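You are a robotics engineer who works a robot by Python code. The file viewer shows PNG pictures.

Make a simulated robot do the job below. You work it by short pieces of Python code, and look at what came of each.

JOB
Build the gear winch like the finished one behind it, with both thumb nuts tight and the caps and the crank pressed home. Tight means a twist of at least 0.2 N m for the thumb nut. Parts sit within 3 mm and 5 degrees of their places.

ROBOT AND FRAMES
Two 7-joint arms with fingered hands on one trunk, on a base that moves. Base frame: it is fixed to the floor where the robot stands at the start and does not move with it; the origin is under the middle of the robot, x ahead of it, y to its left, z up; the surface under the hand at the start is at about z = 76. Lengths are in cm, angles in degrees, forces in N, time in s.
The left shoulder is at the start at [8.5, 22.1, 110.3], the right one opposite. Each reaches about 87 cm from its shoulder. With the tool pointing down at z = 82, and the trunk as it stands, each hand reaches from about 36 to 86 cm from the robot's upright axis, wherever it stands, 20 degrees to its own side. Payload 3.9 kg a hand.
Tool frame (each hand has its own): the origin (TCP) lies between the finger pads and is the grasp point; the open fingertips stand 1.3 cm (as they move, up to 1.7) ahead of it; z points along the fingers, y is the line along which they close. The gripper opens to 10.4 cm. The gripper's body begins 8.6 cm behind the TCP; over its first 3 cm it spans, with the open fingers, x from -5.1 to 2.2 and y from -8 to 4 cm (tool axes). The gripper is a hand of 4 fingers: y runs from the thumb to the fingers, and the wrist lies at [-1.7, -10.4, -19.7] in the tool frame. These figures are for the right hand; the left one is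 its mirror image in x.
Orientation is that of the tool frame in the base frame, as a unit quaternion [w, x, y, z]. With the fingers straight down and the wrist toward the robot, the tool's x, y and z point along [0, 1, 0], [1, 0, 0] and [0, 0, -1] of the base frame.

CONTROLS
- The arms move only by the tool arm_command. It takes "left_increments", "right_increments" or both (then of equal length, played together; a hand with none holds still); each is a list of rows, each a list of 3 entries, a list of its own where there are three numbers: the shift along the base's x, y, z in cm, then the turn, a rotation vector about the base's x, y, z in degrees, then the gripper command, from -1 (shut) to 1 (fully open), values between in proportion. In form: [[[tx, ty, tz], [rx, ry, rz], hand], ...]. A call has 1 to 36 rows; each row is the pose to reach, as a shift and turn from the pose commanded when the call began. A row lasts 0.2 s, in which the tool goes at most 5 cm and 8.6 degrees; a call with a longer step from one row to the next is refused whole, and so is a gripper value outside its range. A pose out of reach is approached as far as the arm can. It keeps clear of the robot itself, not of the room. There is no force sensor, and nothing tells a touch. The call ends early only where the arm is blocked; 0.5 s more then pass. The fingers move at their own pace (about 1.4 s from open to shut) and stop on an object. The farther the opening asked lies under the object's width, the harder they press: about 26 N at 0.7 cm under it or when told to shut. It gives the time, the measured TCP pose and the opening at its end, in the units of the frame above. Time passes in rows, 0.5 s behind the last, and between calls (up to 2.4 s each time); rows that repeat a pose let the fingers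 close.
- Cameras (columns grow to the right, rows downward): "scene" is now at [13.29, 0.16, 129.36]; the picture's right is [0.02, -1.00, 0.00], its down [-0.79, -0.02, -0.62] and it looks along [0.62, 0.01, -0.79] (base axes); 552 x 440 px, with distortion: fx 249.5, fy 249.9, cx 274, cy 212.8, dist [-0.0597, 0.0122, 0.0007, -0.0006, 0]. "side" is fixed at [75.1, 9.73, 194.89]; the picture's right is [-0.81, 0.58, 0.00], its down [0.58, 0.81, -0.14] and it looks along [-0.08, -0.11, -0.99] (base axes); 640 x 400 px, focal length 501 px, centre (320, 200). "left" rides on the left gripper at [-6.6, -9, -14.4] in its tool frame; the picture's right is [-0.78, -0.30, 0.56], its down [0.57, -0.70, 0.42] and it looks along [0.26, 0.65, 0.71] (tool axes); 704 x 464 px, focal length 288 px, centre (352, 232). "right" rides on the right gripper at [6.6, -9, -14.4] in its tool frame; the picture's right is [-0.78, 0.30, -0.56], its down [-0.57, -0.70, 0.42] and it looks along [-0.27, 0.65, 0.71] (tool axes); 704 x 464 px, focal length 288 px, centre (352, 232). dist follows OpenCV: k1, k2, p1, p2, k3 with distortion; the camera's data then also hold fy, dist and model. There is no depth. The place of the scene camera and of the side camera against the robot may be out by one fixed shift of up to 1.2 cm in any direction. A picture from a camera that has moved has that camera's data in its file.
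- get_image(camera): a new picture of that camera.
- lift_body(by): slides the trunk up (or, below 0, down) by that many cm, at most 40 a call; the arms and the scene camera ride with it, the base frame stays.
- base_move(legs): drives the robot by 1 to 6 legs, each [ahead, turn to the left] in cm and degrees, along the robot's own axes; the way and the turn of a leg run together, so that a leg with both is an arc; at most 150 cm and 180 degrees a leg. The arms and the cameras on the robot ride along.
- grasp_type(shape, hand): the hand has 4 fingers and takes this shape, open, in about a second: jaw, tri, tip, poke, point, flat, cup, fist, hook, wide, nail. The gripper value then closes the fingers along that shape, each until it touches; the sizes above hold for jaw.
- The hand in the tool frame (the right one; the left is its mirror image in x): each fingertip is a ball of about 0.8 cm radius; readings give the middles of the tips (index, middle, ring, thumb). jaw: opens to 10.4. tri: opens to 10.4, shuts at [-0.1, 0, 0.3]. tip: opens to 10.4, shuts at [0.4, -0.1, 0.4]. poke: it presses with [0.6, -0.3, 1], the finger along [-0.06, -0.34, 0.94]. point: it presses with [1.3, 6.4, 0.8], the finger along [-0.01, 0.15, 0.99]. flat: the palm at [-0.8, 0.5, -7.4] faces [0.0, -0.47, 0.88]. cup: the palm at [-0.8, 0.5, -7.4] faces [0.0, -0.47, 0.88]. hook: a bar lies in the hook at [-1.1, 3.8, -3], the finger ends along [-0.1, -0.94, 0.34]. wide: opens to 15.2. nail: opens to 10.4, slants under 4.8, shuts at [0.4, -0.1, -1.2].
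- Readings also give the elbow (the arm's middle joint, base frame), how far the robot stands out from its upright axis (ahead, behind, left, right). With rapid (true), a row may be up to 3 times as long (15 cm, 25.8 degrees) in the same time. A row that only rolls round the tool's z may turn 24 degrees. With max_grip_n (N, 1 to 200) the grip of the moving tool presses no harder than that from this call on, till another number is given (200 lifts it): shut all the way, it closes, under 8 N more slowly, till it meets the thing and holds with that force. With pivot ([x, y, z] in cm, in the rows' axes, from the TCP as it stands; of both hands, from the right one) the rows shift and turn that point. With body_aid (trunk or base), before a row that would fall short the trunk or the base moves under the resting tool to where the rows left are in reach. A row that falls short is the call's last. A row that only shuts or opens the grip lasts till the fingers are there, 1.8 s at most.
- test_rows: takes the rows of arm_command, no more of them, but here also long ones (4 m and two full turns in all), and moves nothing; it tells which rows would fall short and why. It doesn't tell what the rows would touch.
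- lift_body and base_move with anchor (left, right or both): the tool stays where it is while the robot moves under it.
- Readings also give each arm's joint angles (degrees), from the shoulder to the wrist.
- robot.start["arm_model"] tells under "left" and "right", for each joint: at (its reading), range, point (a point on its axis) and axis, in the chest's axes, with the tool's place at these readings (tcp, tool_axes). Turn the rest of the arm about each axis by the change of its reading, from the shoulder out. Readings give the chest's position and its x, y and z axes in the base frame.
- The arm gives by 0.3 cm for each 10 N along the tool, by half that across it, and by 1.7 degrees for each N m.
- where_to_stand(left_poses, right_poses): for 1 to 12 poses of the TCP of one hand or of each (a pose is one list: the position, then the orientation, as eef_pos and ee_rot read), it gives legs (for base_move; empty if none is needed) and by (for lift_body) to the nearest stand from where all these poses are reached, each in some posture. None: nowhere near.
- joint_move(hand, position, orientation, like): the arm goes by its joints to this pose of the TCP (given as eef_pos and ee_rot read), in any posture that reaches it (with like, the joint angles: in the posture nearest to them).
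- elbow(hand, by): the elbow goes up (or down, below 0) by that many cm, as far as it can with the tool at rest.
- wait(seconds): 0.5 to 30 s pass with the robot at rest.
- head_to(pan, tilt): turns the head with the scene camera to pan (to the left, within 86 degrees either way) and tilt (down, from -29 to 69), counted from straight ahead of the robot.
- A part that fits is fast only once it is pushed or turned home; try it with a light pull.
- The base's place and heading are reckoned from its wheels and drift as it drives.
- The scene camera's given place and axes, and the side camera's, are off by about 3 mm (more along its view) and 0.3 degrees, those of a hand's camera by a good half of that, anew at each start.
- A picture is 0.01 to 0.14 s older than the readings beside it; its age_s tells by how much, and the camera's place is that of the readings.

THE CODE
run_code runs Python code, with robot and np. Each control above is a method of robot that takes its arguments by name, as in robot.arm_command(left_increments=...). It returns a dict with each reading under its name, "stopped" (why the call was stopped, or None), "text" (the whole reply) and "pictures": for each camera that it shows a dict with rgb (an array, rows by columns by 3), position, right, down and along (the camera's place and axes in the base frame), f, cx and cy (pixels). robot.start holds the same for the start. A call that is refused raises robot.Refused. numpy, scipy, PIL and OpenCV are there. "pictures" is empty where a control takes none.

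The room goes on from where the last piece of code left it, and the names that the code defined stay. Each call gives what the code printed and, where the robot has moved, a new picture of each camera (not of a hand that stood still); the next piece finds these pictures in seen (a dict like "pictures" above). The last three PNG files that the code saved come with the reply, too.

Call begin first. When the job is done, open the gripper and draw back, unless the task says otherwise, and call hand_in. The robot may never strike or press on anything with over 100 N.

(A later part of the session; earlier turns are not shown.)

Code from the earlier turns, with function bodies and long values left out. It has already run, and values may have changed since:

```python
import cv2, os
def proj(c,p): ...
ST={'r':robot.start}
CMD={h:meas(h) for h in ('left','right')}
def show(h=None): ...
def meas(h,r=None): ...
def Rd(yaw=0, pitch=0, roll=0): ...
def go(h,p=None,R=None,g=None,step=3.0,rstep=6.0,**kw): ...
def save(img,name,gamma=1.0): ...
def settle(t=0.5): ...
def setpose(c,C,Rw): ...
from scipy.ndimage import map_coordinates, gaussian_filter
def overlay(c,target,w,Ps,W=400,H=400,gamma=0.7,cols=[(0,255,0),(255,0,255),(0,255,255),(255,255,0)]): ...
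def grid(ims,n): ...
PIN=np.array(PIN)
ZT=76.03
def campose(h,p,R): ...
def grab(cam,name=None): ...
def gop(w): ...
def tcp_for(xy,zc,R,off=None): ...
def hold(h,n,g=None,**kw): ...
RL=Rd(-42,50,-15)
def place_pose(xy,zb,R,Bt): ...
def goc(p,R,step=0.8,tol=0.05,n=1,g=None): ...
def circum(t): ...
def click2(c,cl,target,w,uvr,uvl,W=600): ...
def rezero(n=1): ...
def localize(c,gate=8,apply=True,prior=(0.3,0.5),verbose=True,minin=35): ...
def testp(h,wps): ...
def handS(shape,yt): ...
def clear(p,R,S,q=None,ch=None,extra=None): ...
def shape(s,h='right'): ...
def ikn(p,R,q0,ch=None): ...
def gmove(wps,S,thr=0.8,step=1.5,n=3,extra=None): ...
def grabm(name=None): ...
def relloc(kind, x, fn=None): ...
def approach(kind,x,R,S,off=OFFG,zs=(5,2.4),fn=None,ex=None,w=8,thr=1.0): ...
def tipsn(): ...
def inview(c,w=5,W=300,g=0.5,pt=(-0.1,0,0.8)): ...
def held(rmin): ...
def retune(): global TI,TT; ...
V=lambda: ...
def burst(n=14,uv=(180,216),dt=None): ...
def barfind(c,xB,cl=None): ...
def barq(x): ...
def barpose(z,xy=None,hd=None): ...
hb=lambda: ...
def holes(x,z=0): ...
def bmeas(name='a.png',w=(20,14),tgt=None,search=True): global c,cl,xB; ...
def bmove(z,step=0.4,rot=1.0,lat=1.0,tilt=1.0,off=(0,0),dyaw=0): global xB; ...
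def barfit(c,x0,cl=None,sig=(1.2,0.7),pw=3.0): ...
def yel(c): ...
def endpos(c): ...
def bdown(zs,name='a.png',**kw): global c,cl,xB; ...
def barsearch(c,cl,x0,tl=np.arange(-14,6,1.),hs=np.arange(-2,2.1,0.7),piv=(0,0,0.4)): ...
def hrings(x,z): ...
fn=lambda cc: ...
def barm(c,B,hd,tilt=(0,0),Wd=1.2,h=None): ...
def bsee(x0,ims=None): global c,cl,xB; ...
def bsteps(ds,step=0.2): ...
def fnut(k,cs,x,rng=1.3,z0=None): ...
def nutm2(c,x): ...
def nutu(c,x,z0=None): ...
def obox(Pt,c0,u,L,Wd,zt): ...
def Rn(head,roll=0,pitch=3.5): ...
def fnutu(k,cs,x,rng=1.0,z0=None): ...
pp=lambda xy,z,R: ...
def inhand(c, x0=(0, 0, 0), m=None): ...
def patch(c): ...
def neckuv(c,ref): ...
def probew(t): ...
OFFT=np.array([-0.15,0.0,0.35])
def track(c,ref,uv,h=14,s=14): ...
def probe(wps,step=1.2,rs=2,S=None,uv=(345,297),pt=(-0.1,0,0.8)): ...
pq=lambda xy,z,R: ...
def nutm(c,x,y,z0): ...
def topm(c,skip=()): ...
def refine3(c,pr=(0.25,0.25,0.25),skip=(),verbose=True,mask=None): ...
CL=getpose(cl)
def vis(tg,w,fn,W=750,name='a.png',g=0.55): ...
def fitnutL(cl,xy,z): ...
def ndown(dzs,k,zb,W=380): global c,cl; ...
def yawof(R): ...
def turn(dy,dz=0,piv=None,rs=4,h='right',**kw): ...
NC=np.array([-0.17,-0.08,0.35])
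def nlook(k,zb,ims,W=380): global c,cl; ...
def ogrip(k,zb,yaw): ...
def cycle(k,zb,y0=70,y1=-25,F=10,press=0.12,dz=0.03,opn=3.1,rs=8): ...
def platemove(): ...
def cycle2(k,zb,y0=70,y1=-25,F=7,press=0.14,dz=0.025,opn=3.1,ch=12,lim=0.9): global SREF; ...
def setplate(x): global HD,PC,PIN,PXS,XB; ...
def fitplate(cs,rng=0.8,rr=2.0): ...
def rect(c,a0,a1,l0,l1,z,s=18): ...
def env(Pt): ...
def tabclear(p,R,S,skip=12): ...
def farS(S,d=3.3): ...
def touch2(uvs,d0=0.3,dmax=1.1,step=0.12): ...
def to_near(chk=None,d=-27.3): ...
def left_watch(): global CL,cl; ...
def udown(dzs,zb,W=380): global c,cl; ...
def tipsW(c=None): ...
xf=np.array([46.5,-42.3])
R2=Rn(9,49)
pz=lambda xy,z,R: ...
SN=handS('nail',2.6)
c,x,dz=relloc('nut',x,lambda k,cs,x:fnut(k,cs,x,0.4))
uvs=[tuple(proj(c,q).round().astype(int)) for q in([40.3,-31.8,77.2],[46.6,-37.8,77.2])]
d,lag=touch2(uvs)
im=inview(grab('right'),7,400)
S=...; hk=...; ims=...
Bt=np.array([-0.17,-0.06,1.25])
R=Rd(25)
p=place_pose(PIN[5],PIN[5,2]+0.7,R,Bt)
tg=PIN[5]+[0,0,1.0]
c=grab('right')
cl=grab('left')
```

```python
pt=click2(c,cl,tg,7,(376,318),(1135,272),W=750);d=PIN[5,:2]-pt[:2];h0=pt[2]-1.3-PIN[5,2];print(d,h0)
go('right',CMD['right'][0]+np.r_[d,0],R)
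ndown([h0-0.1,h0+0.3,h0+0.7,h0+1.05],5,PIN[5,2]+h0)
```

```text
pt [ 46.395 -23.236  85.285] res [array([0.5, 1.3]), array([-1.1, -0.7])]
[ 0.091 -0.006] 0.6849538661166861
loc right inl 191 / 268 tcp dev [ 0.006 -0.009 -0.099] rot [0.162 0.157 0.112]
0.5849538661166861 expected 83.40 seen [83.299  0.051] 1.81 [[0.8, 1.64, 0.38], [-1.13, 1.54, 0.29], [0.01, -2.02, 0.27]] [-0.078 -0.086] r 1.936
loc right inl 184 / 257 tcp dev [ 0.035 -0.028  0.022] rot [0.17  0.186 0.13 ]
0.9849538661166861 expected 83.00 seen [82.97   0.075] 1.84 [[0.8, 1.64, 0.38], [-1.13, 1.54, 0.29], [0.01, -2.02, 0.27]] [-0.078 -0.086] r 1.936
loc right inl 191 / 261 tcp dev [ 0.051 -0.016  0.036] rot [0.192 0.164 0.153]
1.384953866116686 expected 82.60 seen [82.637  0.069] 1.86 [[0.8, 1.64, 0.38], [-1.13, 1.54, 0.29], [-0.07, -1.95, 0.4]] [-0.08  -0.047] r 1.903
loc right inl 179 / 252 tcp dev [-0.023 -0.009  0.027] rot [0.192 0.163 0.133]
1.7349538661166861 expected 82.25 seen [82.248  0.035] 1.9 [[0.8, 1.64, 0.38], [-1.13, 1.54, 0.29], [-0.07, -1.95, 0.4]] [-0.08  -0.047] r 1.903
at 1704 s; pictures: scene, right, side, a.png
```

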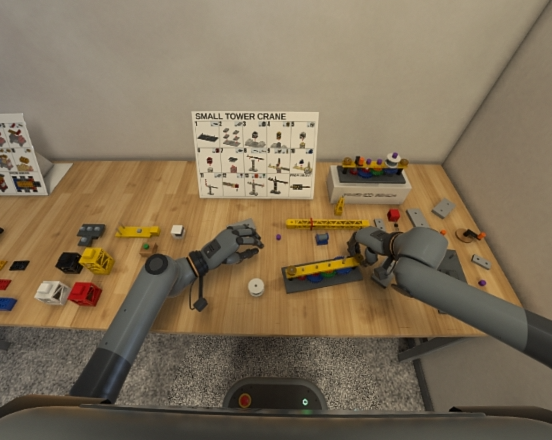

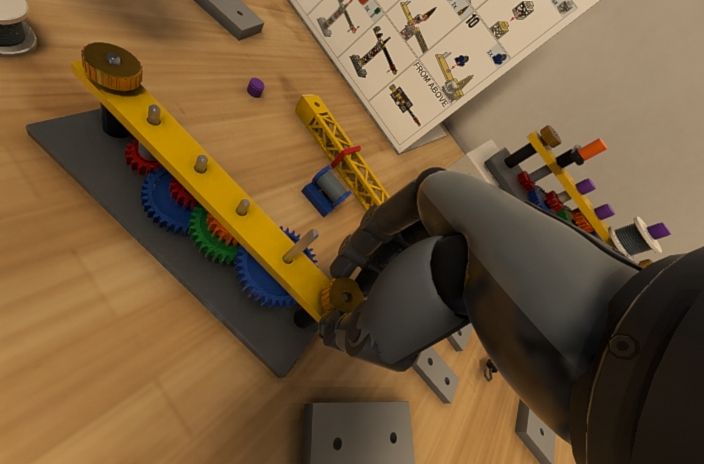

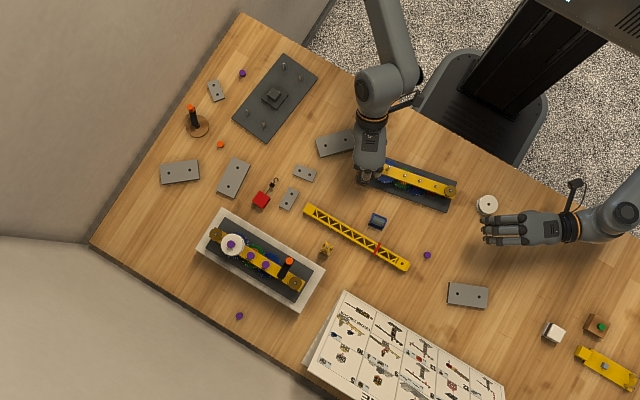

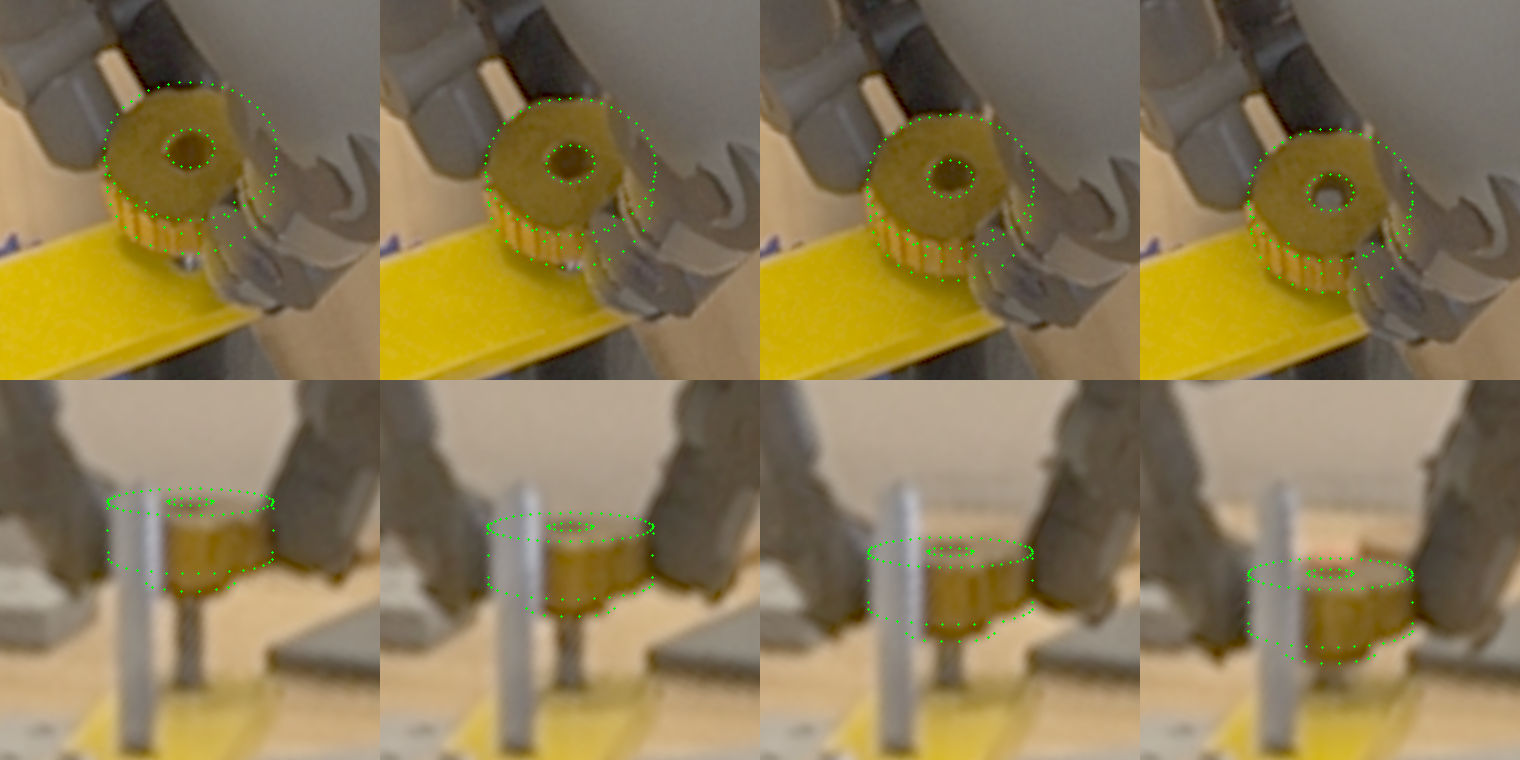

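```python
S=handS('tri',2.45)
for yaw in(-60,-50,-40,30,35,40,45,50):
    Rr=Rd(yaw);p=tcp_for(PIN[5],82.6,Rr,NC);o=env(p+Rr.apply(S[:,:3]));q,e=ikn(p,Rr,ST['r']['right_joint angles']);print(yaw,round(float((o['pin4']-S[:,3]).min()),2),round(e,2),q.round())
ndown([0.15,0.3],5,82.25);ims=[]
turn(-30);nlook(5,82.1,ims);turn(-30);nlook(5,82.1,ims);save(grid(ims,4),'a.png')
```

```text
-60 -0.02 0.0 [   6.   30.  -42.  110.  -10. -102.  102.]
-50 0.53 0.0 [  4.  34. -42. 113.  -9. -96.  95.]
-40 1.1 0.0 [  3.  38. -42. 116.  -8. -89.  89.]
30 1.95 0.0 [  6.  68. -45. 121.  32. -38.  29.]
35 1.71 0.0 [  8.  71. -47. 121.  38. -35.  23.]
40 1.46 0.0 [ 11.  72. -49. 120.  44. -33.  15.]
45 1.12 0.0 [ 13.  73. -50. 120.  52. -32.   6.]
50 0.78 0.0 [ 14.  73. -48. 119.  61. -33.  -5.]
loc right inl 178 / 253 tcp dev [ 0.015 -0.014  0.001] rot [0.23  0.186 0.153]
0.15 expected 82.10 seen [82.51   0.034] 1.91 [[0.8, 1.64, 0.38], [-1.11, 1.37, 0.3], [0.02, -1.98, 0.34]] [ 0.071 -0.097] r 1.884
loc right inl 177 / 256 tcp dev [ 0.013 -0.005  0.115] rot [0.219 0.093 0.147]
0.3 expected 81.95 seen [82.519  0.04 ] 1.92 [[0.8, 1.64, 0.38], [-1.11, 1.37, 0.3], [0.02, -1.98, 0.34]] [ 0.071 -0.097] r 1.884
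loc right inl 72 / 126 tcp dev [ 0.024 -0.008  0.106] rot [-0.035  0.115  0.237]
yaw -5 nut z [82.472 -0.005] 1.96 [[0.8, 1.64, 0.38], [-1.11, 1.37, 0.3], [0.02, -1.98, 0.34]] [ 0.071 -0.097] r 1.884
loc skipped 13
yaw -35 nut z [82.317  0.035] 1.79 [[0.82, 1.53, 0.43], [-1.11, 1.37, 0.3], [0.02, -1.98, 0.34]] [-0.014 -0.126] r 1.854
at 1709 s; pictures: scene, right, side, a.png
```

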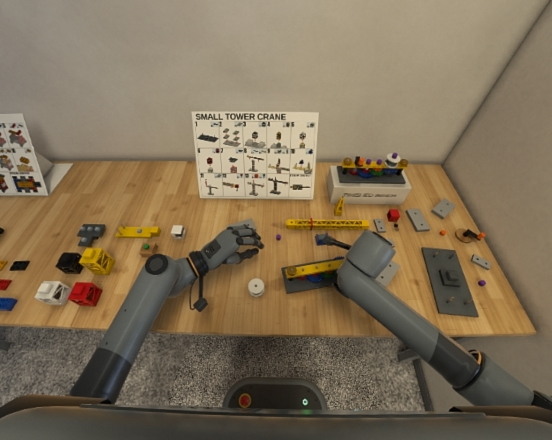

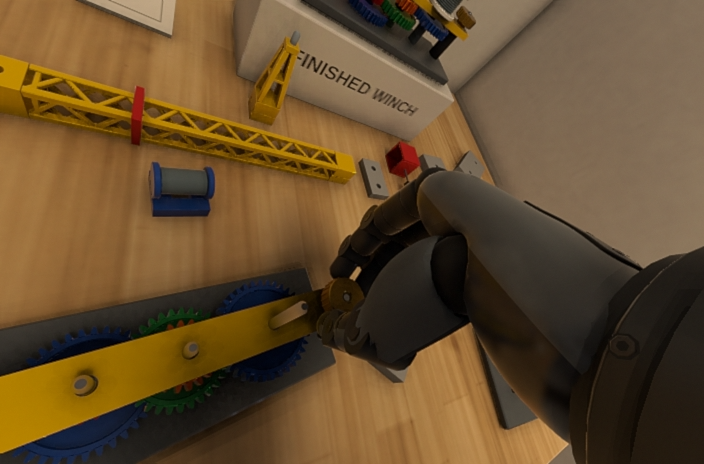

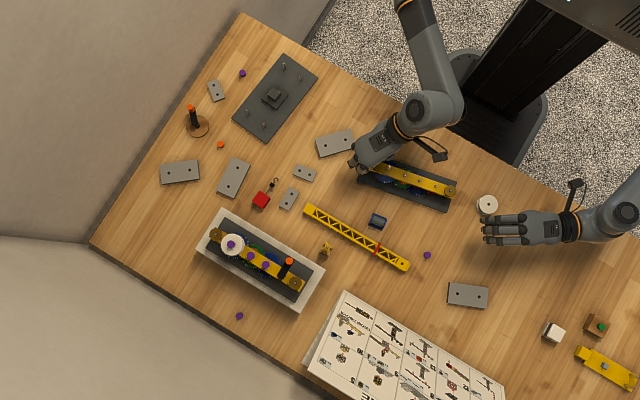

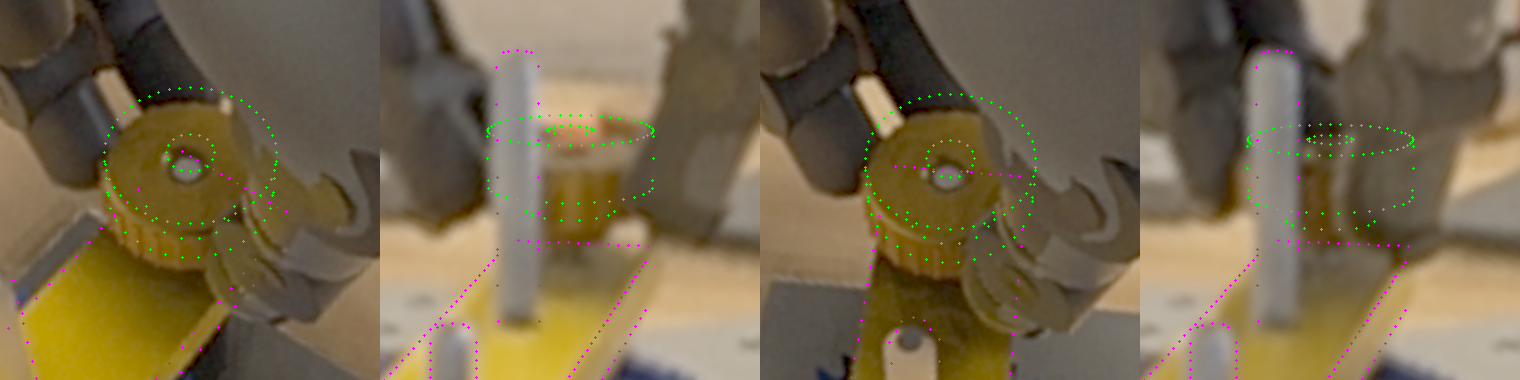

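```python
DEV=np.array([0.02,-0.01]);SREF=grab('side')
def platemove(uv=(448,194)):
    c=grab('side');return track(c,SREF,uv,14,8)
tot=60;ims=[]
for i in range(10):
    zn=82.12-0.095*tot/360
    cycle(5,zn,y0=42,y1=-38,F=9,press=0.14,dz=0.02);tot+=80;d=platemove();print(i,tot,'plate',d,end=' ');tipsn()
    if i%3==0:
        c=grabm();localize(c);ims.append(overlay(c,np.r_[PIN[5,:2],83],5,[],400,400,0.5))
    if np.abs(d).max()>0.9: break
save(grid(ims,len(ims)),'a.png')
```

```text
0 140 plate [0. 0.] 2.06 [[0.74, 1.63, 0.31], [-1.04, 1.67, 0.25], [-0.13, -1.88, 0.2]] [-0.187 -0.003] r 1.878
loc skipped 5
1 220 plate [0. 0.] 1.88 [[0.75, 1.57, 0.26], [-1.1, 1.49, 0.45], [0.02, -1.89, 0.39]] [-0.106 -0.056] r 1.838
2 300 plate [0. 0.] 1.8 [[0.72, 1.54, 0.39], [-1.14, 1.56, 0.39], [0.08, -1.85, 0.31]] [-0.227 -0.037] r 1.839
3 380 plate [0. 0.] 1.81 [[0.8, 1.56, 0.36], [-1.08, 1.48, 0.37], [0.06, -1.92, 0.32]] [-0.072 -0.073] r 1.852
loc skipped 10
4 460 plate [0. 0.] 1.83 [[0.79, 1.6, 0.28], [-1.09, 1.51, 0.43], [-0.01, -1.92, 0.27]] [-0.073 -0.055] r 1.866
5 540 plate [0. 0.] 1.72 [[0.87, 1.55, 0.28], [-1.06, 1.44, 0.43], [0.01, -1.84, 0.31]] [-0.008 -0.031] r 1.809
6 620 plate [0. 0.] 1.87 [[0.79, 1.49, 0.3], [-1.08, 1.45, 0.49], [-0.02, -2.04, 0.28]] [-0.11  -0.161] r 1.881
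loc skipped 8
7 700 plate [0. 0.] 1.92 [[0.84, 1.62, 0.41], [-1.1, 1.59, 0.34], [-0.02, -2.0, 0.28]] [-0.104 -0.068] r 1.934
8 780 plate [0. 0.] 1.81 [[0.83, 1.56, 0.38], [-1.11, 1.59, 0.4], [0.05, -1.92, 0.28]] [-0.165 -0.044] r 1.888
9 860 plate [0. 0.] 2.03 [[0.86, 1.46, 0.43], [-1.06, 1.45, 0.28], [-0.15, -2.01, 0.22]] [-0.092 -0.145] r 1.866
loc skipped 0
at 1805 s; pictures: scene, side, a.png
```

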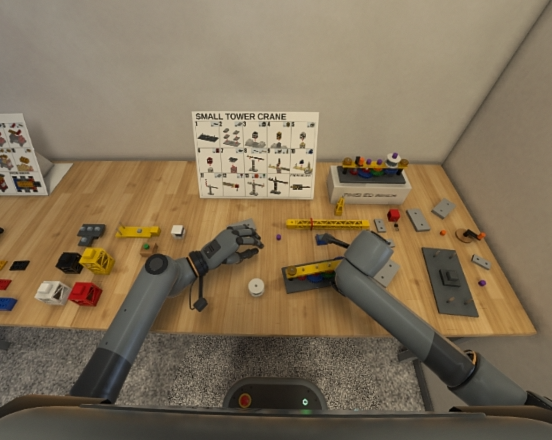

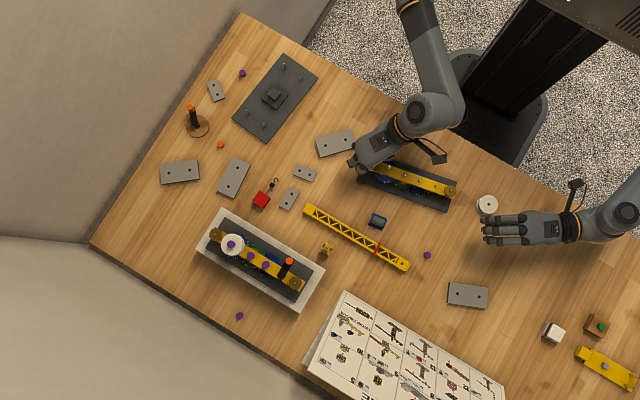

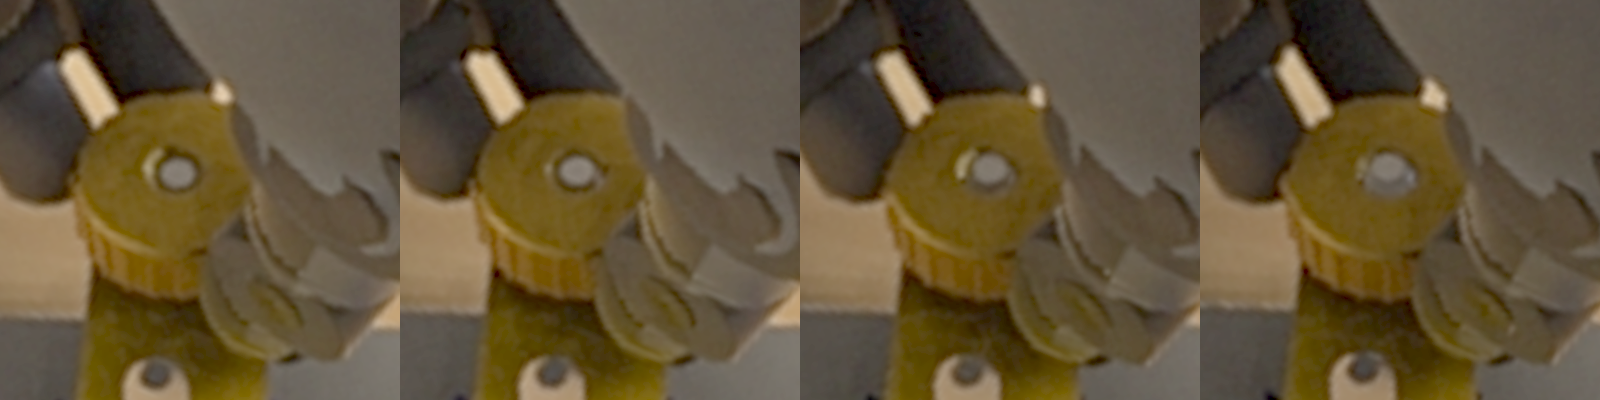

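```python
hold('right',1,gop(3.1));hold('right',1);turn(38+30,rs=8)
NCL=NC*[-1,1,1];RLd=Rd(-18)
WL=[([46,9,96],RL),([45,6,96],RLd),(np.r_[PIN[0,:2],90]-RLd.apply(NCL),RLd)]
print(testp('left',WL),[ (y,testp('left',WL+[(np.r_[PIN[0,:2],82.6]-Rd(y).apply(NCL),Rd(y))])) for y in(-20,20,40)])
go('left',*WL[0],step=2.5);go('left',*WL[1],step=2.5);shape('tri','left');hold('left',1,gop(3.6));hold('left',2);go('left',*WL[2],step=2);settle();show()
cl=grab('left');o=localize(cl,gate=16,prior=(0.6,0.8));c=grab('right');localize(c)
vis(np.r_[PIN[0,:2],83],14,lambda cc:[nutm(cc,*PIN[0,:2],81.74)[0],topm(cc)[0]],W=700)
```

```text
every row is in reach [(-20, 'every row is in reach'), (20, 'every row is in reach'), (40, 'every row is in reach')]
left pos [43.336 -5.357 90.54 ] dev [ 0.379 -0.63   0.19 ] drot [-0.631 -0.274 -1.287] open 3.64 elbow [1.88, 29.4, 97.49] j [9.8, 12.6, -54.5, 117.8, -9.0, -83.9, 41.4]
right pos [ 46.698 -23.269  82.99 ] dev [ 0.248 -0.225 -0.064] drot [-0.071 -0.246  0.324] open 3.24 elbow [30.52, -39.92, 113.26] j [6.4, 68.6, -45.0, 120.7, 32.4, -37.3, 28.8]
loc left inl 130 / 163 tcp dev [ 0.076 -0.594  0.208] rot [-0.457 -0.422 -1.253]
loc right inl 186 / 243 tcp dev [ 0.02  -0.036 -0.01 ] rot [-0.056 -0.081  0.397]
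at 1818 s; pictures: scene, right, left, side, a.png
```

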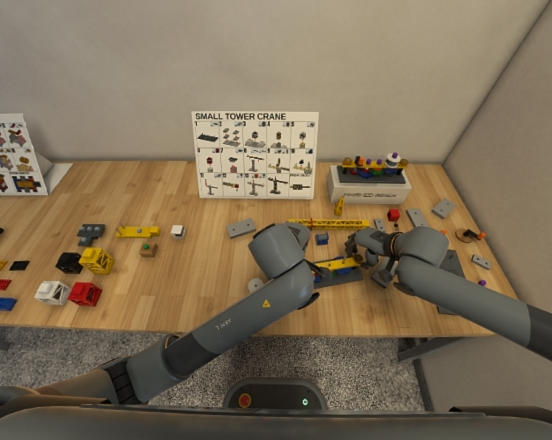

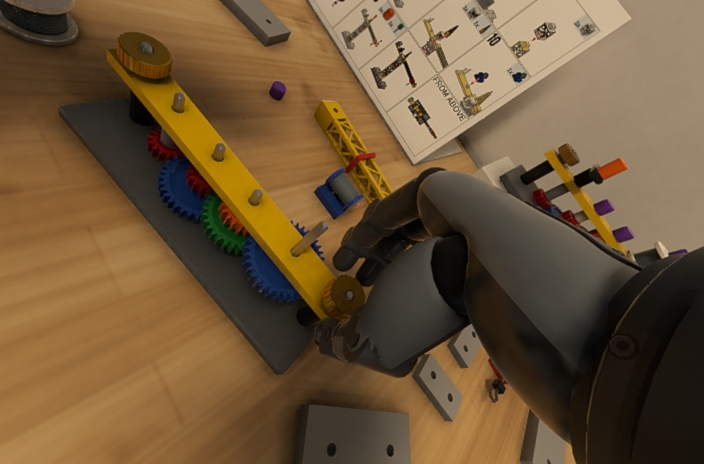

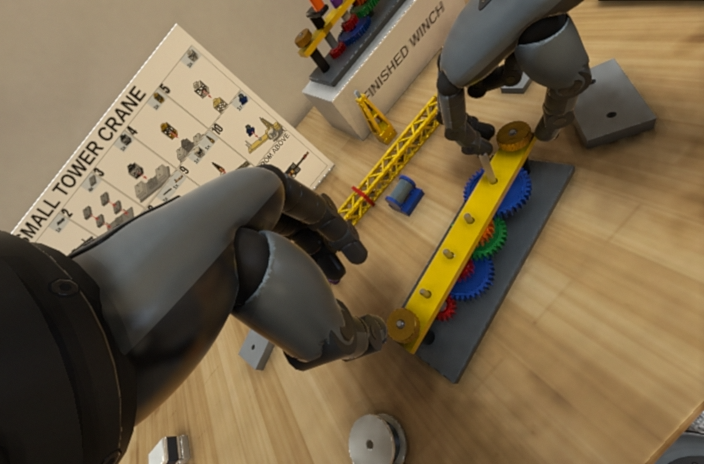

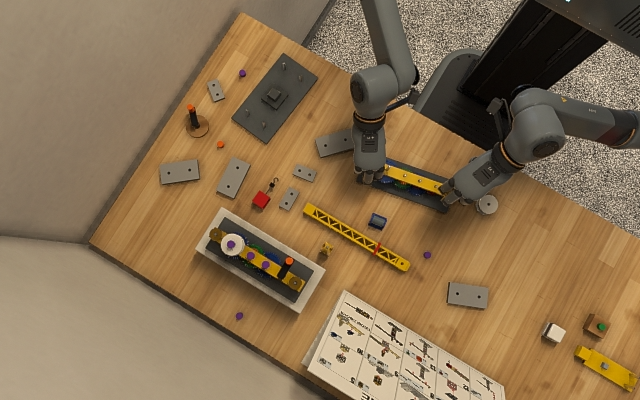

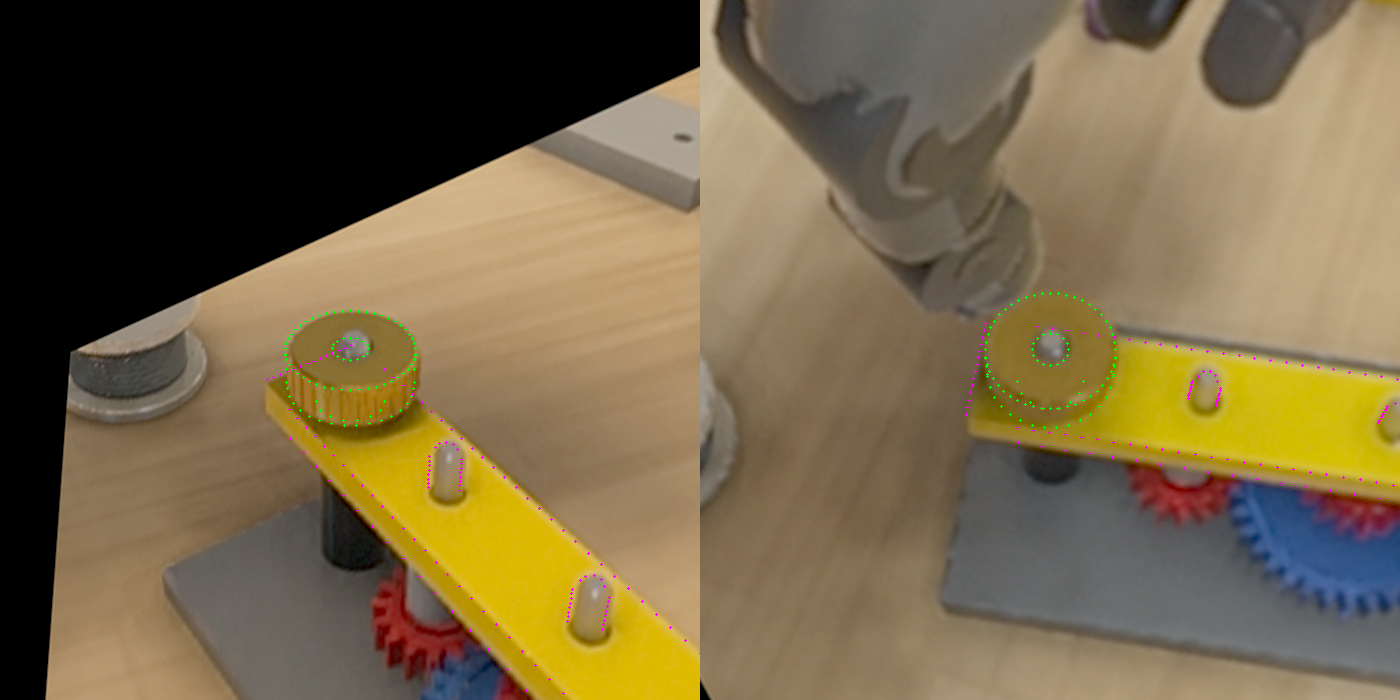

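```python
CMD['left']=o
def gocL(p,R,step=0.8,n=2,tol=0.05):
    p=np.array(p,float);go('left',p,R,step=step)
    for i in range(n+1):
        c=grab('left');o=localize(c)
        if o is None: return c
        d=o[0]-p
        if np.linalg.norm(d)<tol or np.linalg.norm(d)>0.7 or i==n: return c
        go('left',CMD['left'][0]-d*0.9,R)
def tipsL(c):
    p,Rr=c['true'] if 'true' in c else meas('left');return p+Rr.apply(np.array(ST['r']['left_fingertips'])[[0,1,3]])
RLd=Rd(-10);print(ST['r']['left_fingertips'])
cl=gocL(np.r_[PIN[0,:2],84.6]-RLd.apply(NCL),RLd,step=1.2);c=grab('right');localize(c);print(tipsL(cl))
vis(np.r_[PIN[0,:2],83.5],10,lambda cc:[nutm(cc,*PIN[0,:2],81.74)[0],topm(cc)[0],tipsL(cl)],W=700)
```

```text
[[-0.95, 2.58, 0.41], [1.12, 2.47, 0.49], [2.94, -0.65, -5.4], [-0.01, -2.59, 0.34]]
loc left inl 185 / 236 tcp dev [-0.242  0.015  0.092] rot [-0.17   0.294 -0.258]
loc left inl 200 / 248 tcp dev [-0.139  0.034  0.043] rot [-0.126  0.199 -0.315]
loc left inl 203 / 249 tcp dev [-0.163  0.024 -0.013] rot [-0.144  0.169 -0.331]
loc right inl 183 / 242 tcp dev [ 0.025 -0.023 -0.011] rot [-0.059 -0.08   0.398]
[[45.333 -6.128 84.476]
 [45.596 -4.072 84.39 ]
 [40.416 -4.276 84.556]]
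at 1821 s; pictures: scene, left, side, a.png
```

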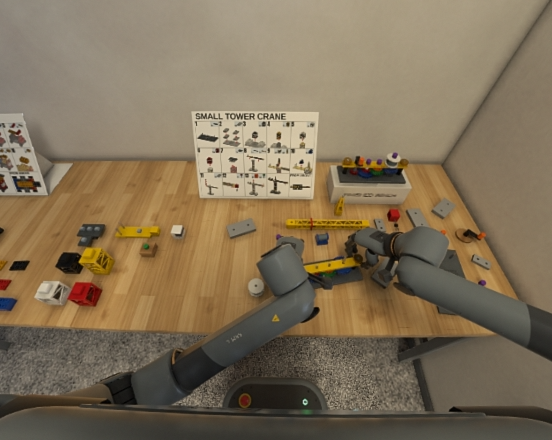

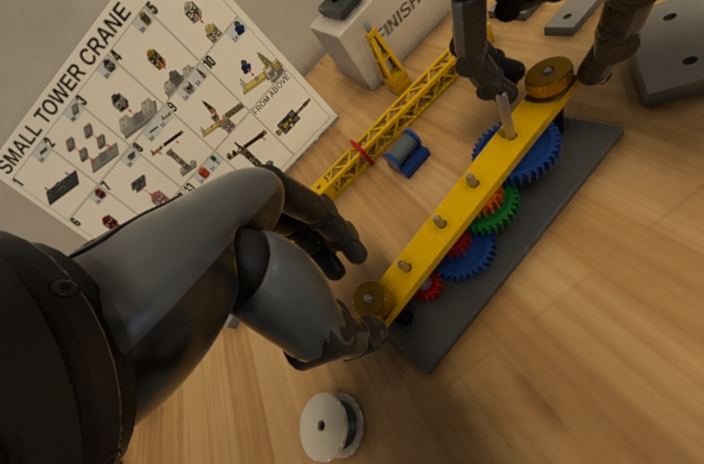

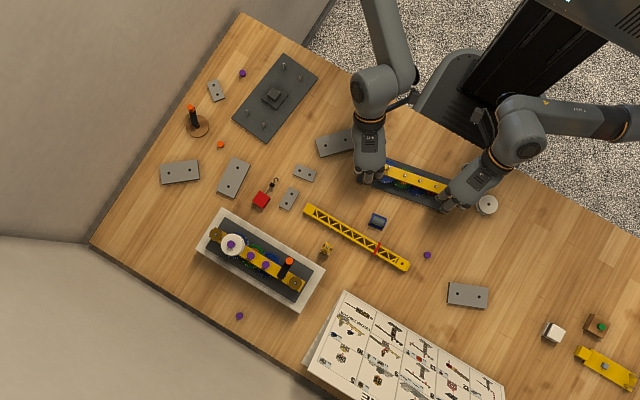

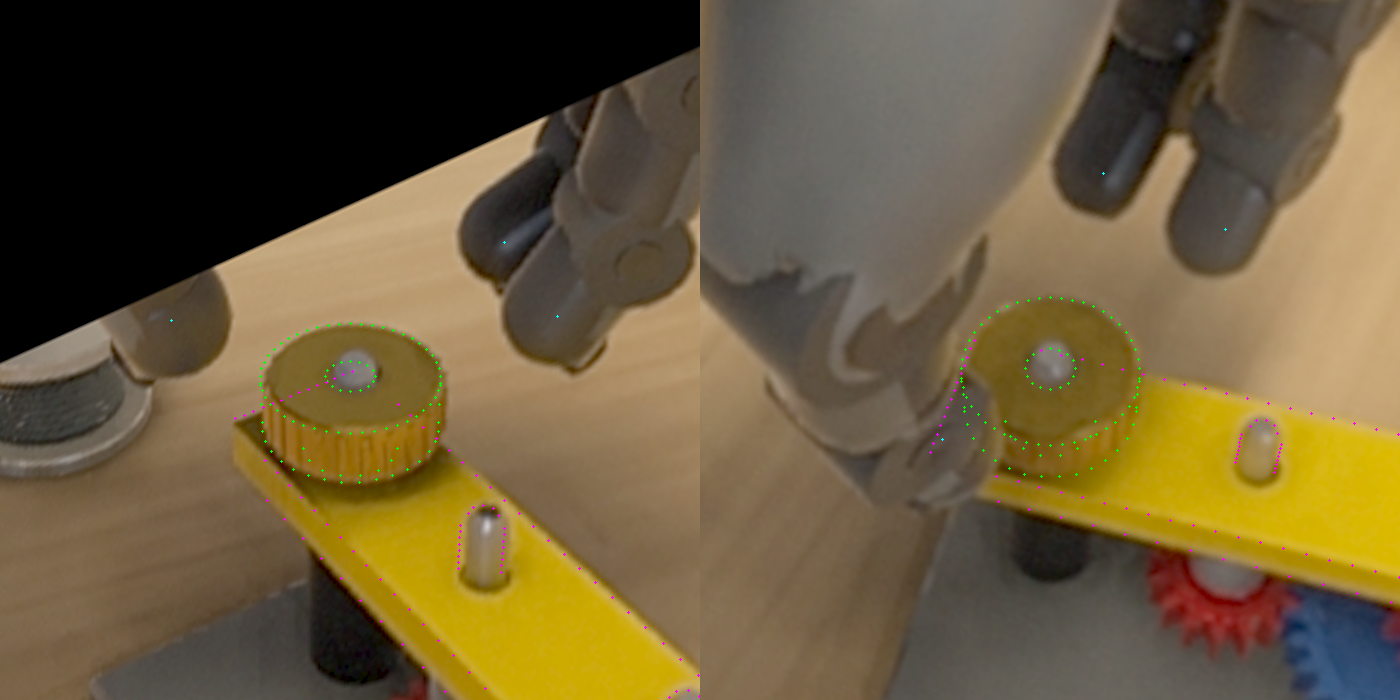

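```python
cl=gocL(np.r_[PIN[0,:2],82.65]-RLd.apply(NCL),RLd,step=0.6);hold('left',1,-1,max_grip_n=10);hold('left',3);print(ST['r']['left_fingertips'],circum(ST['r']['left_fingertips']))
cl=grab('left');localize(cl);print(platemove())
def twist(h='right'):
    t=np.array(ST['r'][h+'_fingertips']);return round(float((t[0,0]+t[1,0])/2-t[3,0]),2)
def band(c,k,zb,h='right'):
    # brightness round the nut's rim, by angle in the hand's frame (camera pose = nominal mount, nut at its in-hand place)
    p,R=c['cmd'];cc=dict(c);setpose(cc,*campose(h,p,R));o=p+R.apply(NC if h=='right' else NCL);a=np.radians(np.arange(-30,60,0.5))*(1 if h=='right' else -1);out=0
    for dz in(-0.3,-0.15,0,0.15):
        v=np.c_[np.cos(-a)*(1 if h=='right' else -1),np.sin(-a)*(1 if h=='right' else -1),0*a]*1.3;uv=proj(cc,o+R.apply(v)+[0,0,dz]);out=out+map_coordinates(c['rgb'][...,0].astype(float),[uv[:,1],uv[:,0]],order=3)
    return out/4
ims=[]
for i in range(5):
    zn=82.12-0.095*tot/360
    cycle(5,zn+0.05,y0=42,y1=-30,F=12,press=0.12,dz=0.02);tot+=72;print(i,tot,'plate',platemove((410,178)),'twist',twist(),'lag',np.degrees((meas('right')[1]*CMD['right'][1].inv()).as_rotvec())[2].round(2),end=' ');tipsn()
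    c=grabm();ims.append(overlay(c,np.r_[PIN[5,:2],83],5,[],320,320,0.5))
cl=grab('left');localize(cl);ims.append(overlay(cl,np.r_[PIN[5,:2],82.5],9,[],320,320,0.5));save(grid(ims,len(ims)),'a.png')
```

```text
loc left inl 193 / 242 tcp dev [-0.153  0.054 -0.078] rot [-0.11   0.216 -0.338]
loc left inl 182 / 221 tcp dev [-0.182  0.101  0.011] rot [-0.115  0.202 -0.315]
loc left inl 190 / 227 tcp dev [-0.113  0.048  0.047] rot [-0.155  0.202 -0.332]
[[-0.83, 1.44, 0.38], [1.04, 1.53, 0.38], [2.99, -0.5, -6.32], [-0.01, -1.99, 0.25]] (array([ 0.183, -0.131]), np.float64(1.869070031149644))
loc left inl 181 / 227 tcp dev [-0.101  0.026  0.01 ] rot [-0.178  0.12  -0.27 ]
[-2.83 -1.  ]
0 932 plate [0. 0.] twist -0.18 lag 0.09 1.98 [[0.77, 1.52, 0.39], [-1.1, 1.61, 0.26], [0.01, -1.92, 0.33]] [-0.243 -0.06 ] r 1.877
1 1004 plate [0. 0.] twist -0.27 lag -0.07 1.94 [[0.86, 1.51, 0.45], [-1.14, 1.7, 0.36], [0.13, -1.96, 0.27]] [-0.298 -0.058] r 1.949
2 1076 plate [0. 0.] twist -0.14 lag 0.26 1.65 [[0.78, 1.49, 0.44], [-1.02, 1.54, 0.44], [0.02, -1.86, 0.28]] [-0.164 -0.057] r 1.812
3 1148 plate [0. 0.] twist -0.11 lag 0.26 1.64 [[0.8, 1.47, 0.36], [-1.04, 1.5, 0.44], [-0.01, -1.79, 0.27]] [-0.145 -0.026] r 1.769
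4 1220 plate [0. 0.] twist -0.16 lag 0.09 1.52 [[0.81, 1.37, 0.41], [-1.12, 1.46, 0.44], [0.0, -1.83, 0.37]] [-0.224 -0.071] r 1.774
loc left inl 187 / 225 tcp dev [-0.143  0.078  0.07 ] rot [-0.209  0.205 -0.296]
at 1869 s; pictures: scene, right, left, side, a.png
```

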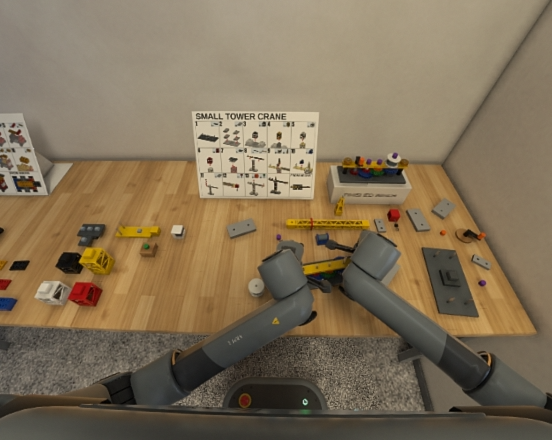

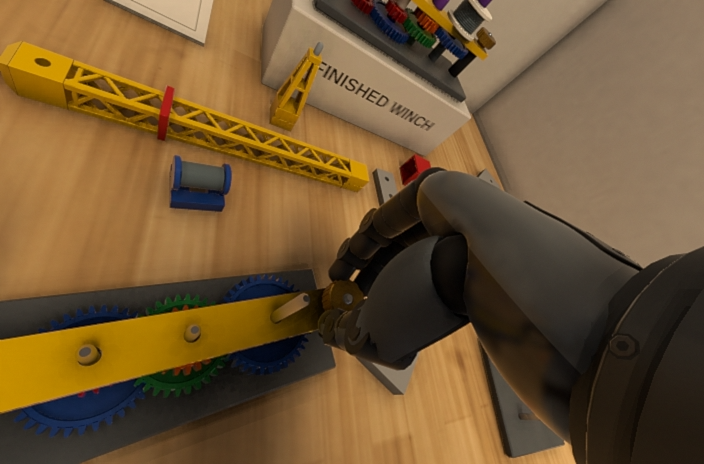

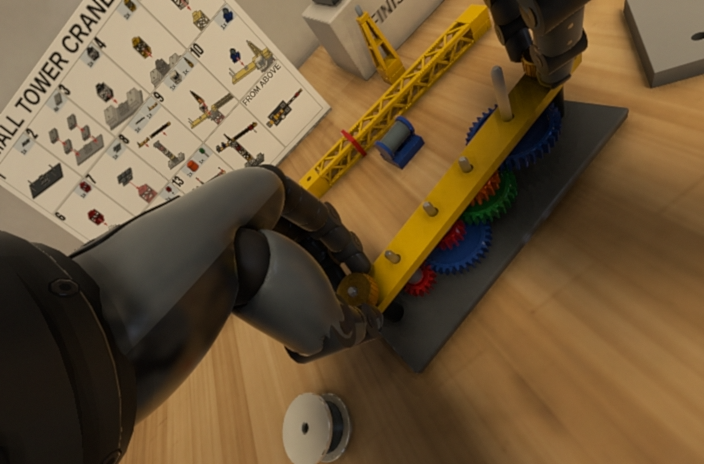

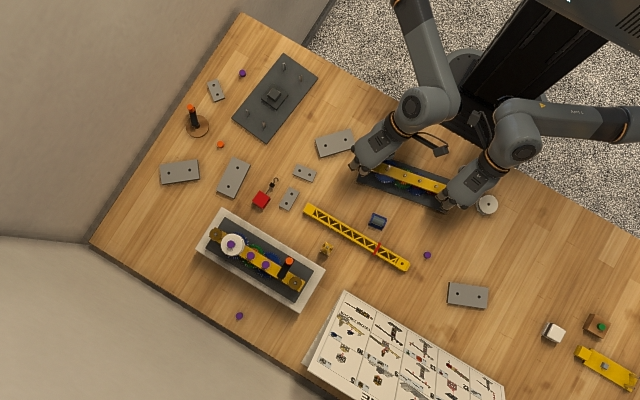

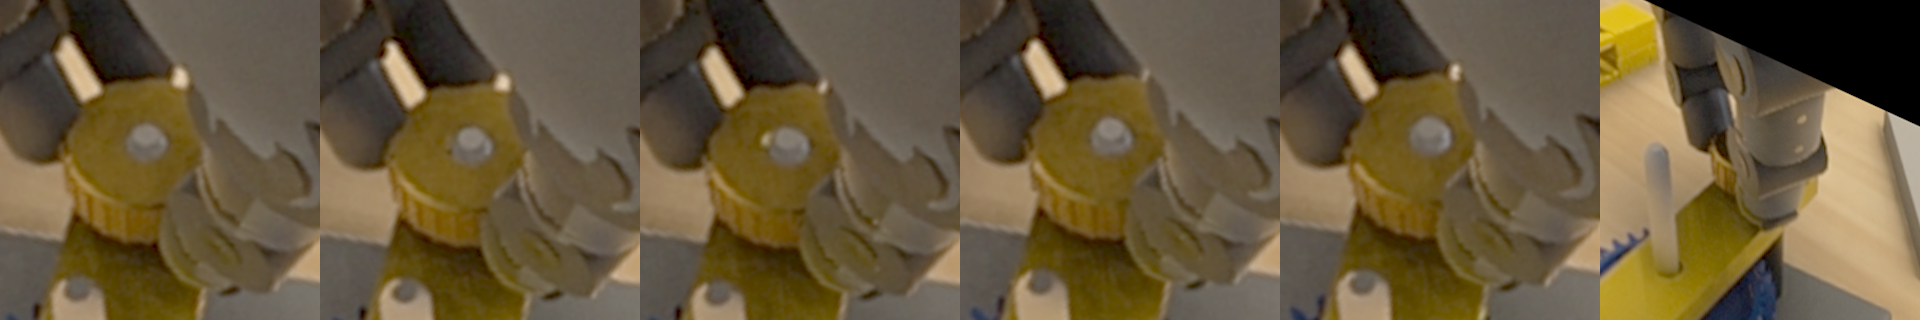

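```python
from scipy.ndimage import gaussian_filter1d
def bshift(b0,b1,m=6):
    f=lambda b:b-gaussian_filter1d(b,10);a,b=f(b0),f(b1);i0,i1=40,120
    s=[(np.corrcoef(a[i0:i1],b[i0+k:i1+k])[0,1],k*0.5) for k in range(-2*m,2*m+1)];r,k=max(s);return k,round(float(r),2)
def lagz(h): return round(float(np.degrees((meas(h)[1]*CMD[h][1].inv()).as_rotvec())[2]),2)
def stroke2(h,k,zn,y0,y1,F,probe=(3,3,3),press=0.1,dev=None):
    nc=NC if h=='right' else NCL;dev=DEV if dev is None else dev
    hold(h,1,gop(3.1));hold(h,1);R=CMD[h][1];y=yawof(R)
    go(h,np.r_[PIN[k,:2]-dev[:2],zn+0.98]-R.apply(nc),R);turn(y0-y,piv=nc,rs=8,h=h)
    hold(h,1,-1,max_grip_n=F);hold(h,2);go(h,CMD[h][0]-[0,0,press])
    turn(y1-y0+sum(probe),-0.015,piv=nc,rs=6,h=h);c=grab(h);b=band(c,k,zn,h);out=[];B=[b]
    for d in probe:
        turn(-d,piv=nc,h=h);c=grab(h);b1=band(c,k,zn,h);out.append(bshift(b,b1));b=b1;B.append(b)
    t=ST['r'][h+'_fingertips'];print(h,'shift',out,'twist',twist(h),'lag',lagz(h),'circ',np.round(np.r_[circum(t)[0],circum(t)[1]],2),'plate',platemove((410,178)));return c,out,B
ims=[];BB=[]
for i in range(5):
    zn=max(81.68,82.12-0.095*tot/360);c,out,B=stroke2('right',5,zn,30,-30,14);tot+=60;ims.append(inview(c,5,320,pt=(-0.1,0,0.3)));BB+=B+[B[0]*0]
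    if np.mean([abs(o[0]) for o in out])>1.5: break
print(tot);save(grid(ims,len(ims)),'a.png');BB=np.array(BB);save(cv2.resize(np.clip((BB-gaussian_filter1d(BB,10,axis=1))*8+128,0,255).astype(np.uint8),None,fx=5,fy=14,interpolation=cv2.INTER_NEAREST),'b.png')
```

```text
right shift [(0.5, 0.92), (0.5, 0.97), (0.0, 0.98)] twist -0.08 lag -0.07 circ [-0.11 -0.06  1.81] plate [0. 0.]
right shift [(0.5, 0.98), (0.5, 0.97), (0.5, 0.97)] twist -0.11 lag 0.26 circ [-0.06 -0.07  1.82] plate [0. 0.]
right shift [(1.0, 0.93), (1.5, 0.96), (0.5, 0.88)] twist -0.01 lag 0.26 circ [-0.18 -0.06  1.83] plate [0. 0.]
right shift [(-2.0, 0.9), (1.0, 0.94), (0.0, 0.98)] twist -0.15 lag 0.58 circ [-0.24 -0.15  1.85] plate [0. 0.]
right shift [(-4.5, 0.41), (6.0, 0.87), (3.5, 0.91)] twist -0.43 lag 0.09 circ [-0.37 -0.06  1.69] plate [0. 0.]
1520
at 1922 s; pictures: scene, left, side, a.png, b.png
```

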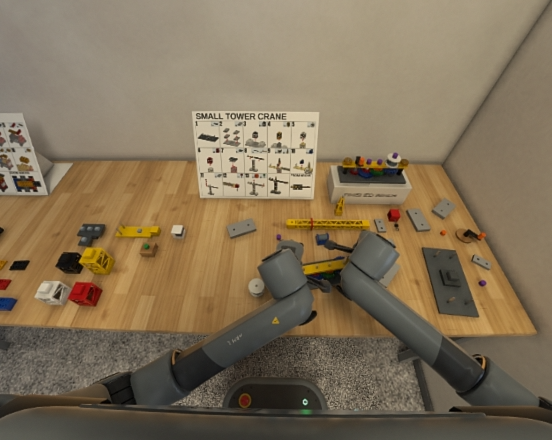

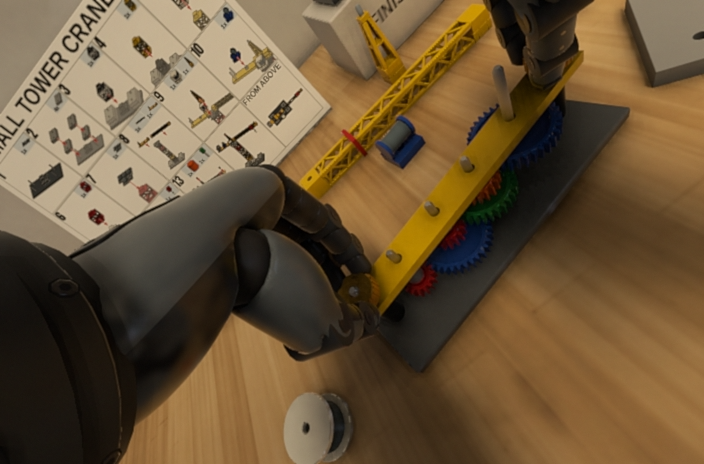

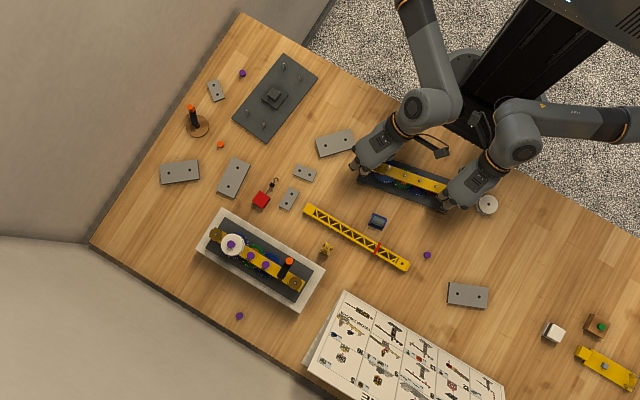

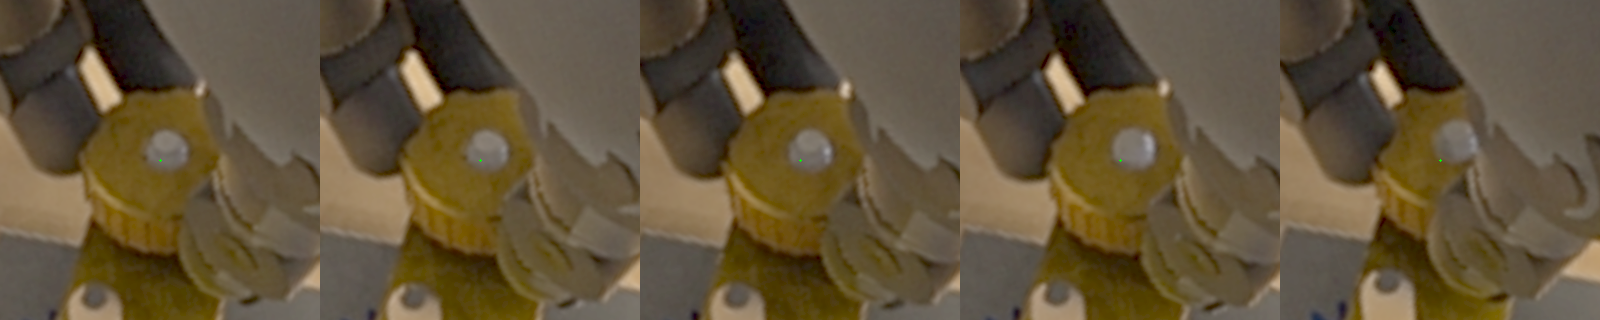

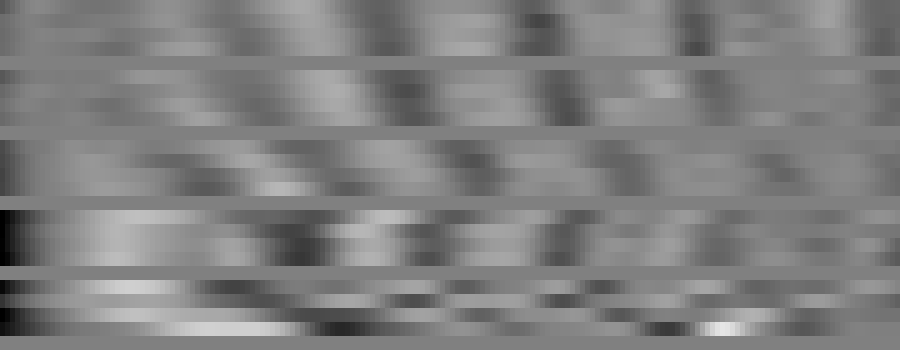

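```python
import io,contextlib
def yawlag(h):
    c=grab(h)
    with contextlib.redirect_stdout(io.StringIO()): o=localize(c)
    if o is None: return c,np.full(6,np.nan)
    return c,np.r_[np.degrees((o[1]*CMD[h][1].inv()).as_rotvec()),o[0]-CMD[h][0]]
def torque_run(h,k,z,y0,steps,F,dev,press=0.0,pre=4):
    nc=NC if h=='right' else NCL;R=CMD[h][1]
    hold(h,1,gop(3.1));hold(h,1);go(h,np.r_[PIN[k,:2]-dev[:2],z]-R.apply(nc),R);turn(y0+pre-yawof(R),piv=nc,rs=8,h=h);turn(-pre,piv=nc,rs=2,h=h)
    if F: hold(h,1,-1,max_grip_n=F);hold(h,3)
    if press: go(h,CMD[h][0]-[0,0,press])
    L=[];ims=[];b=None
    for d in [0]+list(steps):
        if d: turn(-d,piv=nc,h=h,rs=2)
        c,e=yawlag(h);L.append(e);b1=band(c,k,0,h);t=ST['r'][h+'_fingertips']
        if F: print('yaw %.0f'%yawof(CMD[h][1]),e.round(2),'shift',bshift(b,b1) if b is not None else '','twist',twist(h),'r %.2f'%circum(t)[1],'open',ST['r'][h+'_opening']);ims.append(inview(c,5,240,pt=(0,0,0.3)))
        b=b1
    return np.array(L),ims
steps=[2]*8
L0,_=torque_run('right',5,82.5,25,steps,0,DEV);print('idle',L0[:,2].round(2))
L1,ims=torque_run('right',5,82.5,25,steps,200,DEV);print('extra lag',(L1-L0)[:,2].round(2),'-> N m',((L1-L0)[:,2]/1.7).round(2));save(grid(ims+[ims[0]*0],5),'a.png');print(platemove((410,178)))
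```

```text
idle [0.03 0.46 0.57 0.41 0.42 0.38 0.67 0.59 0.25]
yaw 25 [-0.19 -0.09  0.08  0.13  0.03 -0.02] shift  twist -0.16 r 1.82 open 1.55
yaw 23 [-0.1  -0.15  0.31  0.1   0.04 -0.01] shift (3.0, 0.98) twist -0.14 r 1.78 open 1.51
yaw 21 [-0.12 -0.13  0.25  0.11  0.01  0.  ] shift (0.0, 0.98) twist -0.16 r 1.75 open 1.46
yaw 19 [-0.08 -0.16  0.58  0.12  0.04 -0.02] shift (3.5, 0.84) twist -0.12 r 1.77 open 1.41
yaw 17 [-0.02 -0.09  0.37  0.15  0.07 -0.02] shift (4.5, 0.91) twist -0.1 r 1.77 open 1.37
yaw 15 [ 0.06 -0.1   0.22  0.13  0.06  0.01] shift (1.0, 0.98) twist -0.0 r 1.77 open 1.34
yaw 13 [ 0.15 -0.16  0.37  0.12  0.05 -0.02] shift (0.0, 0.88) twist -0.0 r 1.77 open 1.35
yaw 11 [ 0.15 -0.25  0.59  0.12  0.02 -0.02] shift (0.0, 0.81) twist -0.14 r 1.76 open 1.34
yaw 9 [ 0.24  0.01  0.63  0.12 -0.06  0.01] shift (-4.5, 0.89) twist -0.14 r 1.55 open 1.05
extra lag [ 0.05 -0.15 -0.32  0.17 -0.05 -0.16 -0.29 -0.    0.38] -> N m [ 0.03 -0.09 -0.19  0.1  -0.03 -0.09 -0.17 -0.    0.22]
[0.17 0.  ]
at 1941 s; pictures: scene, right, side, a.png
```

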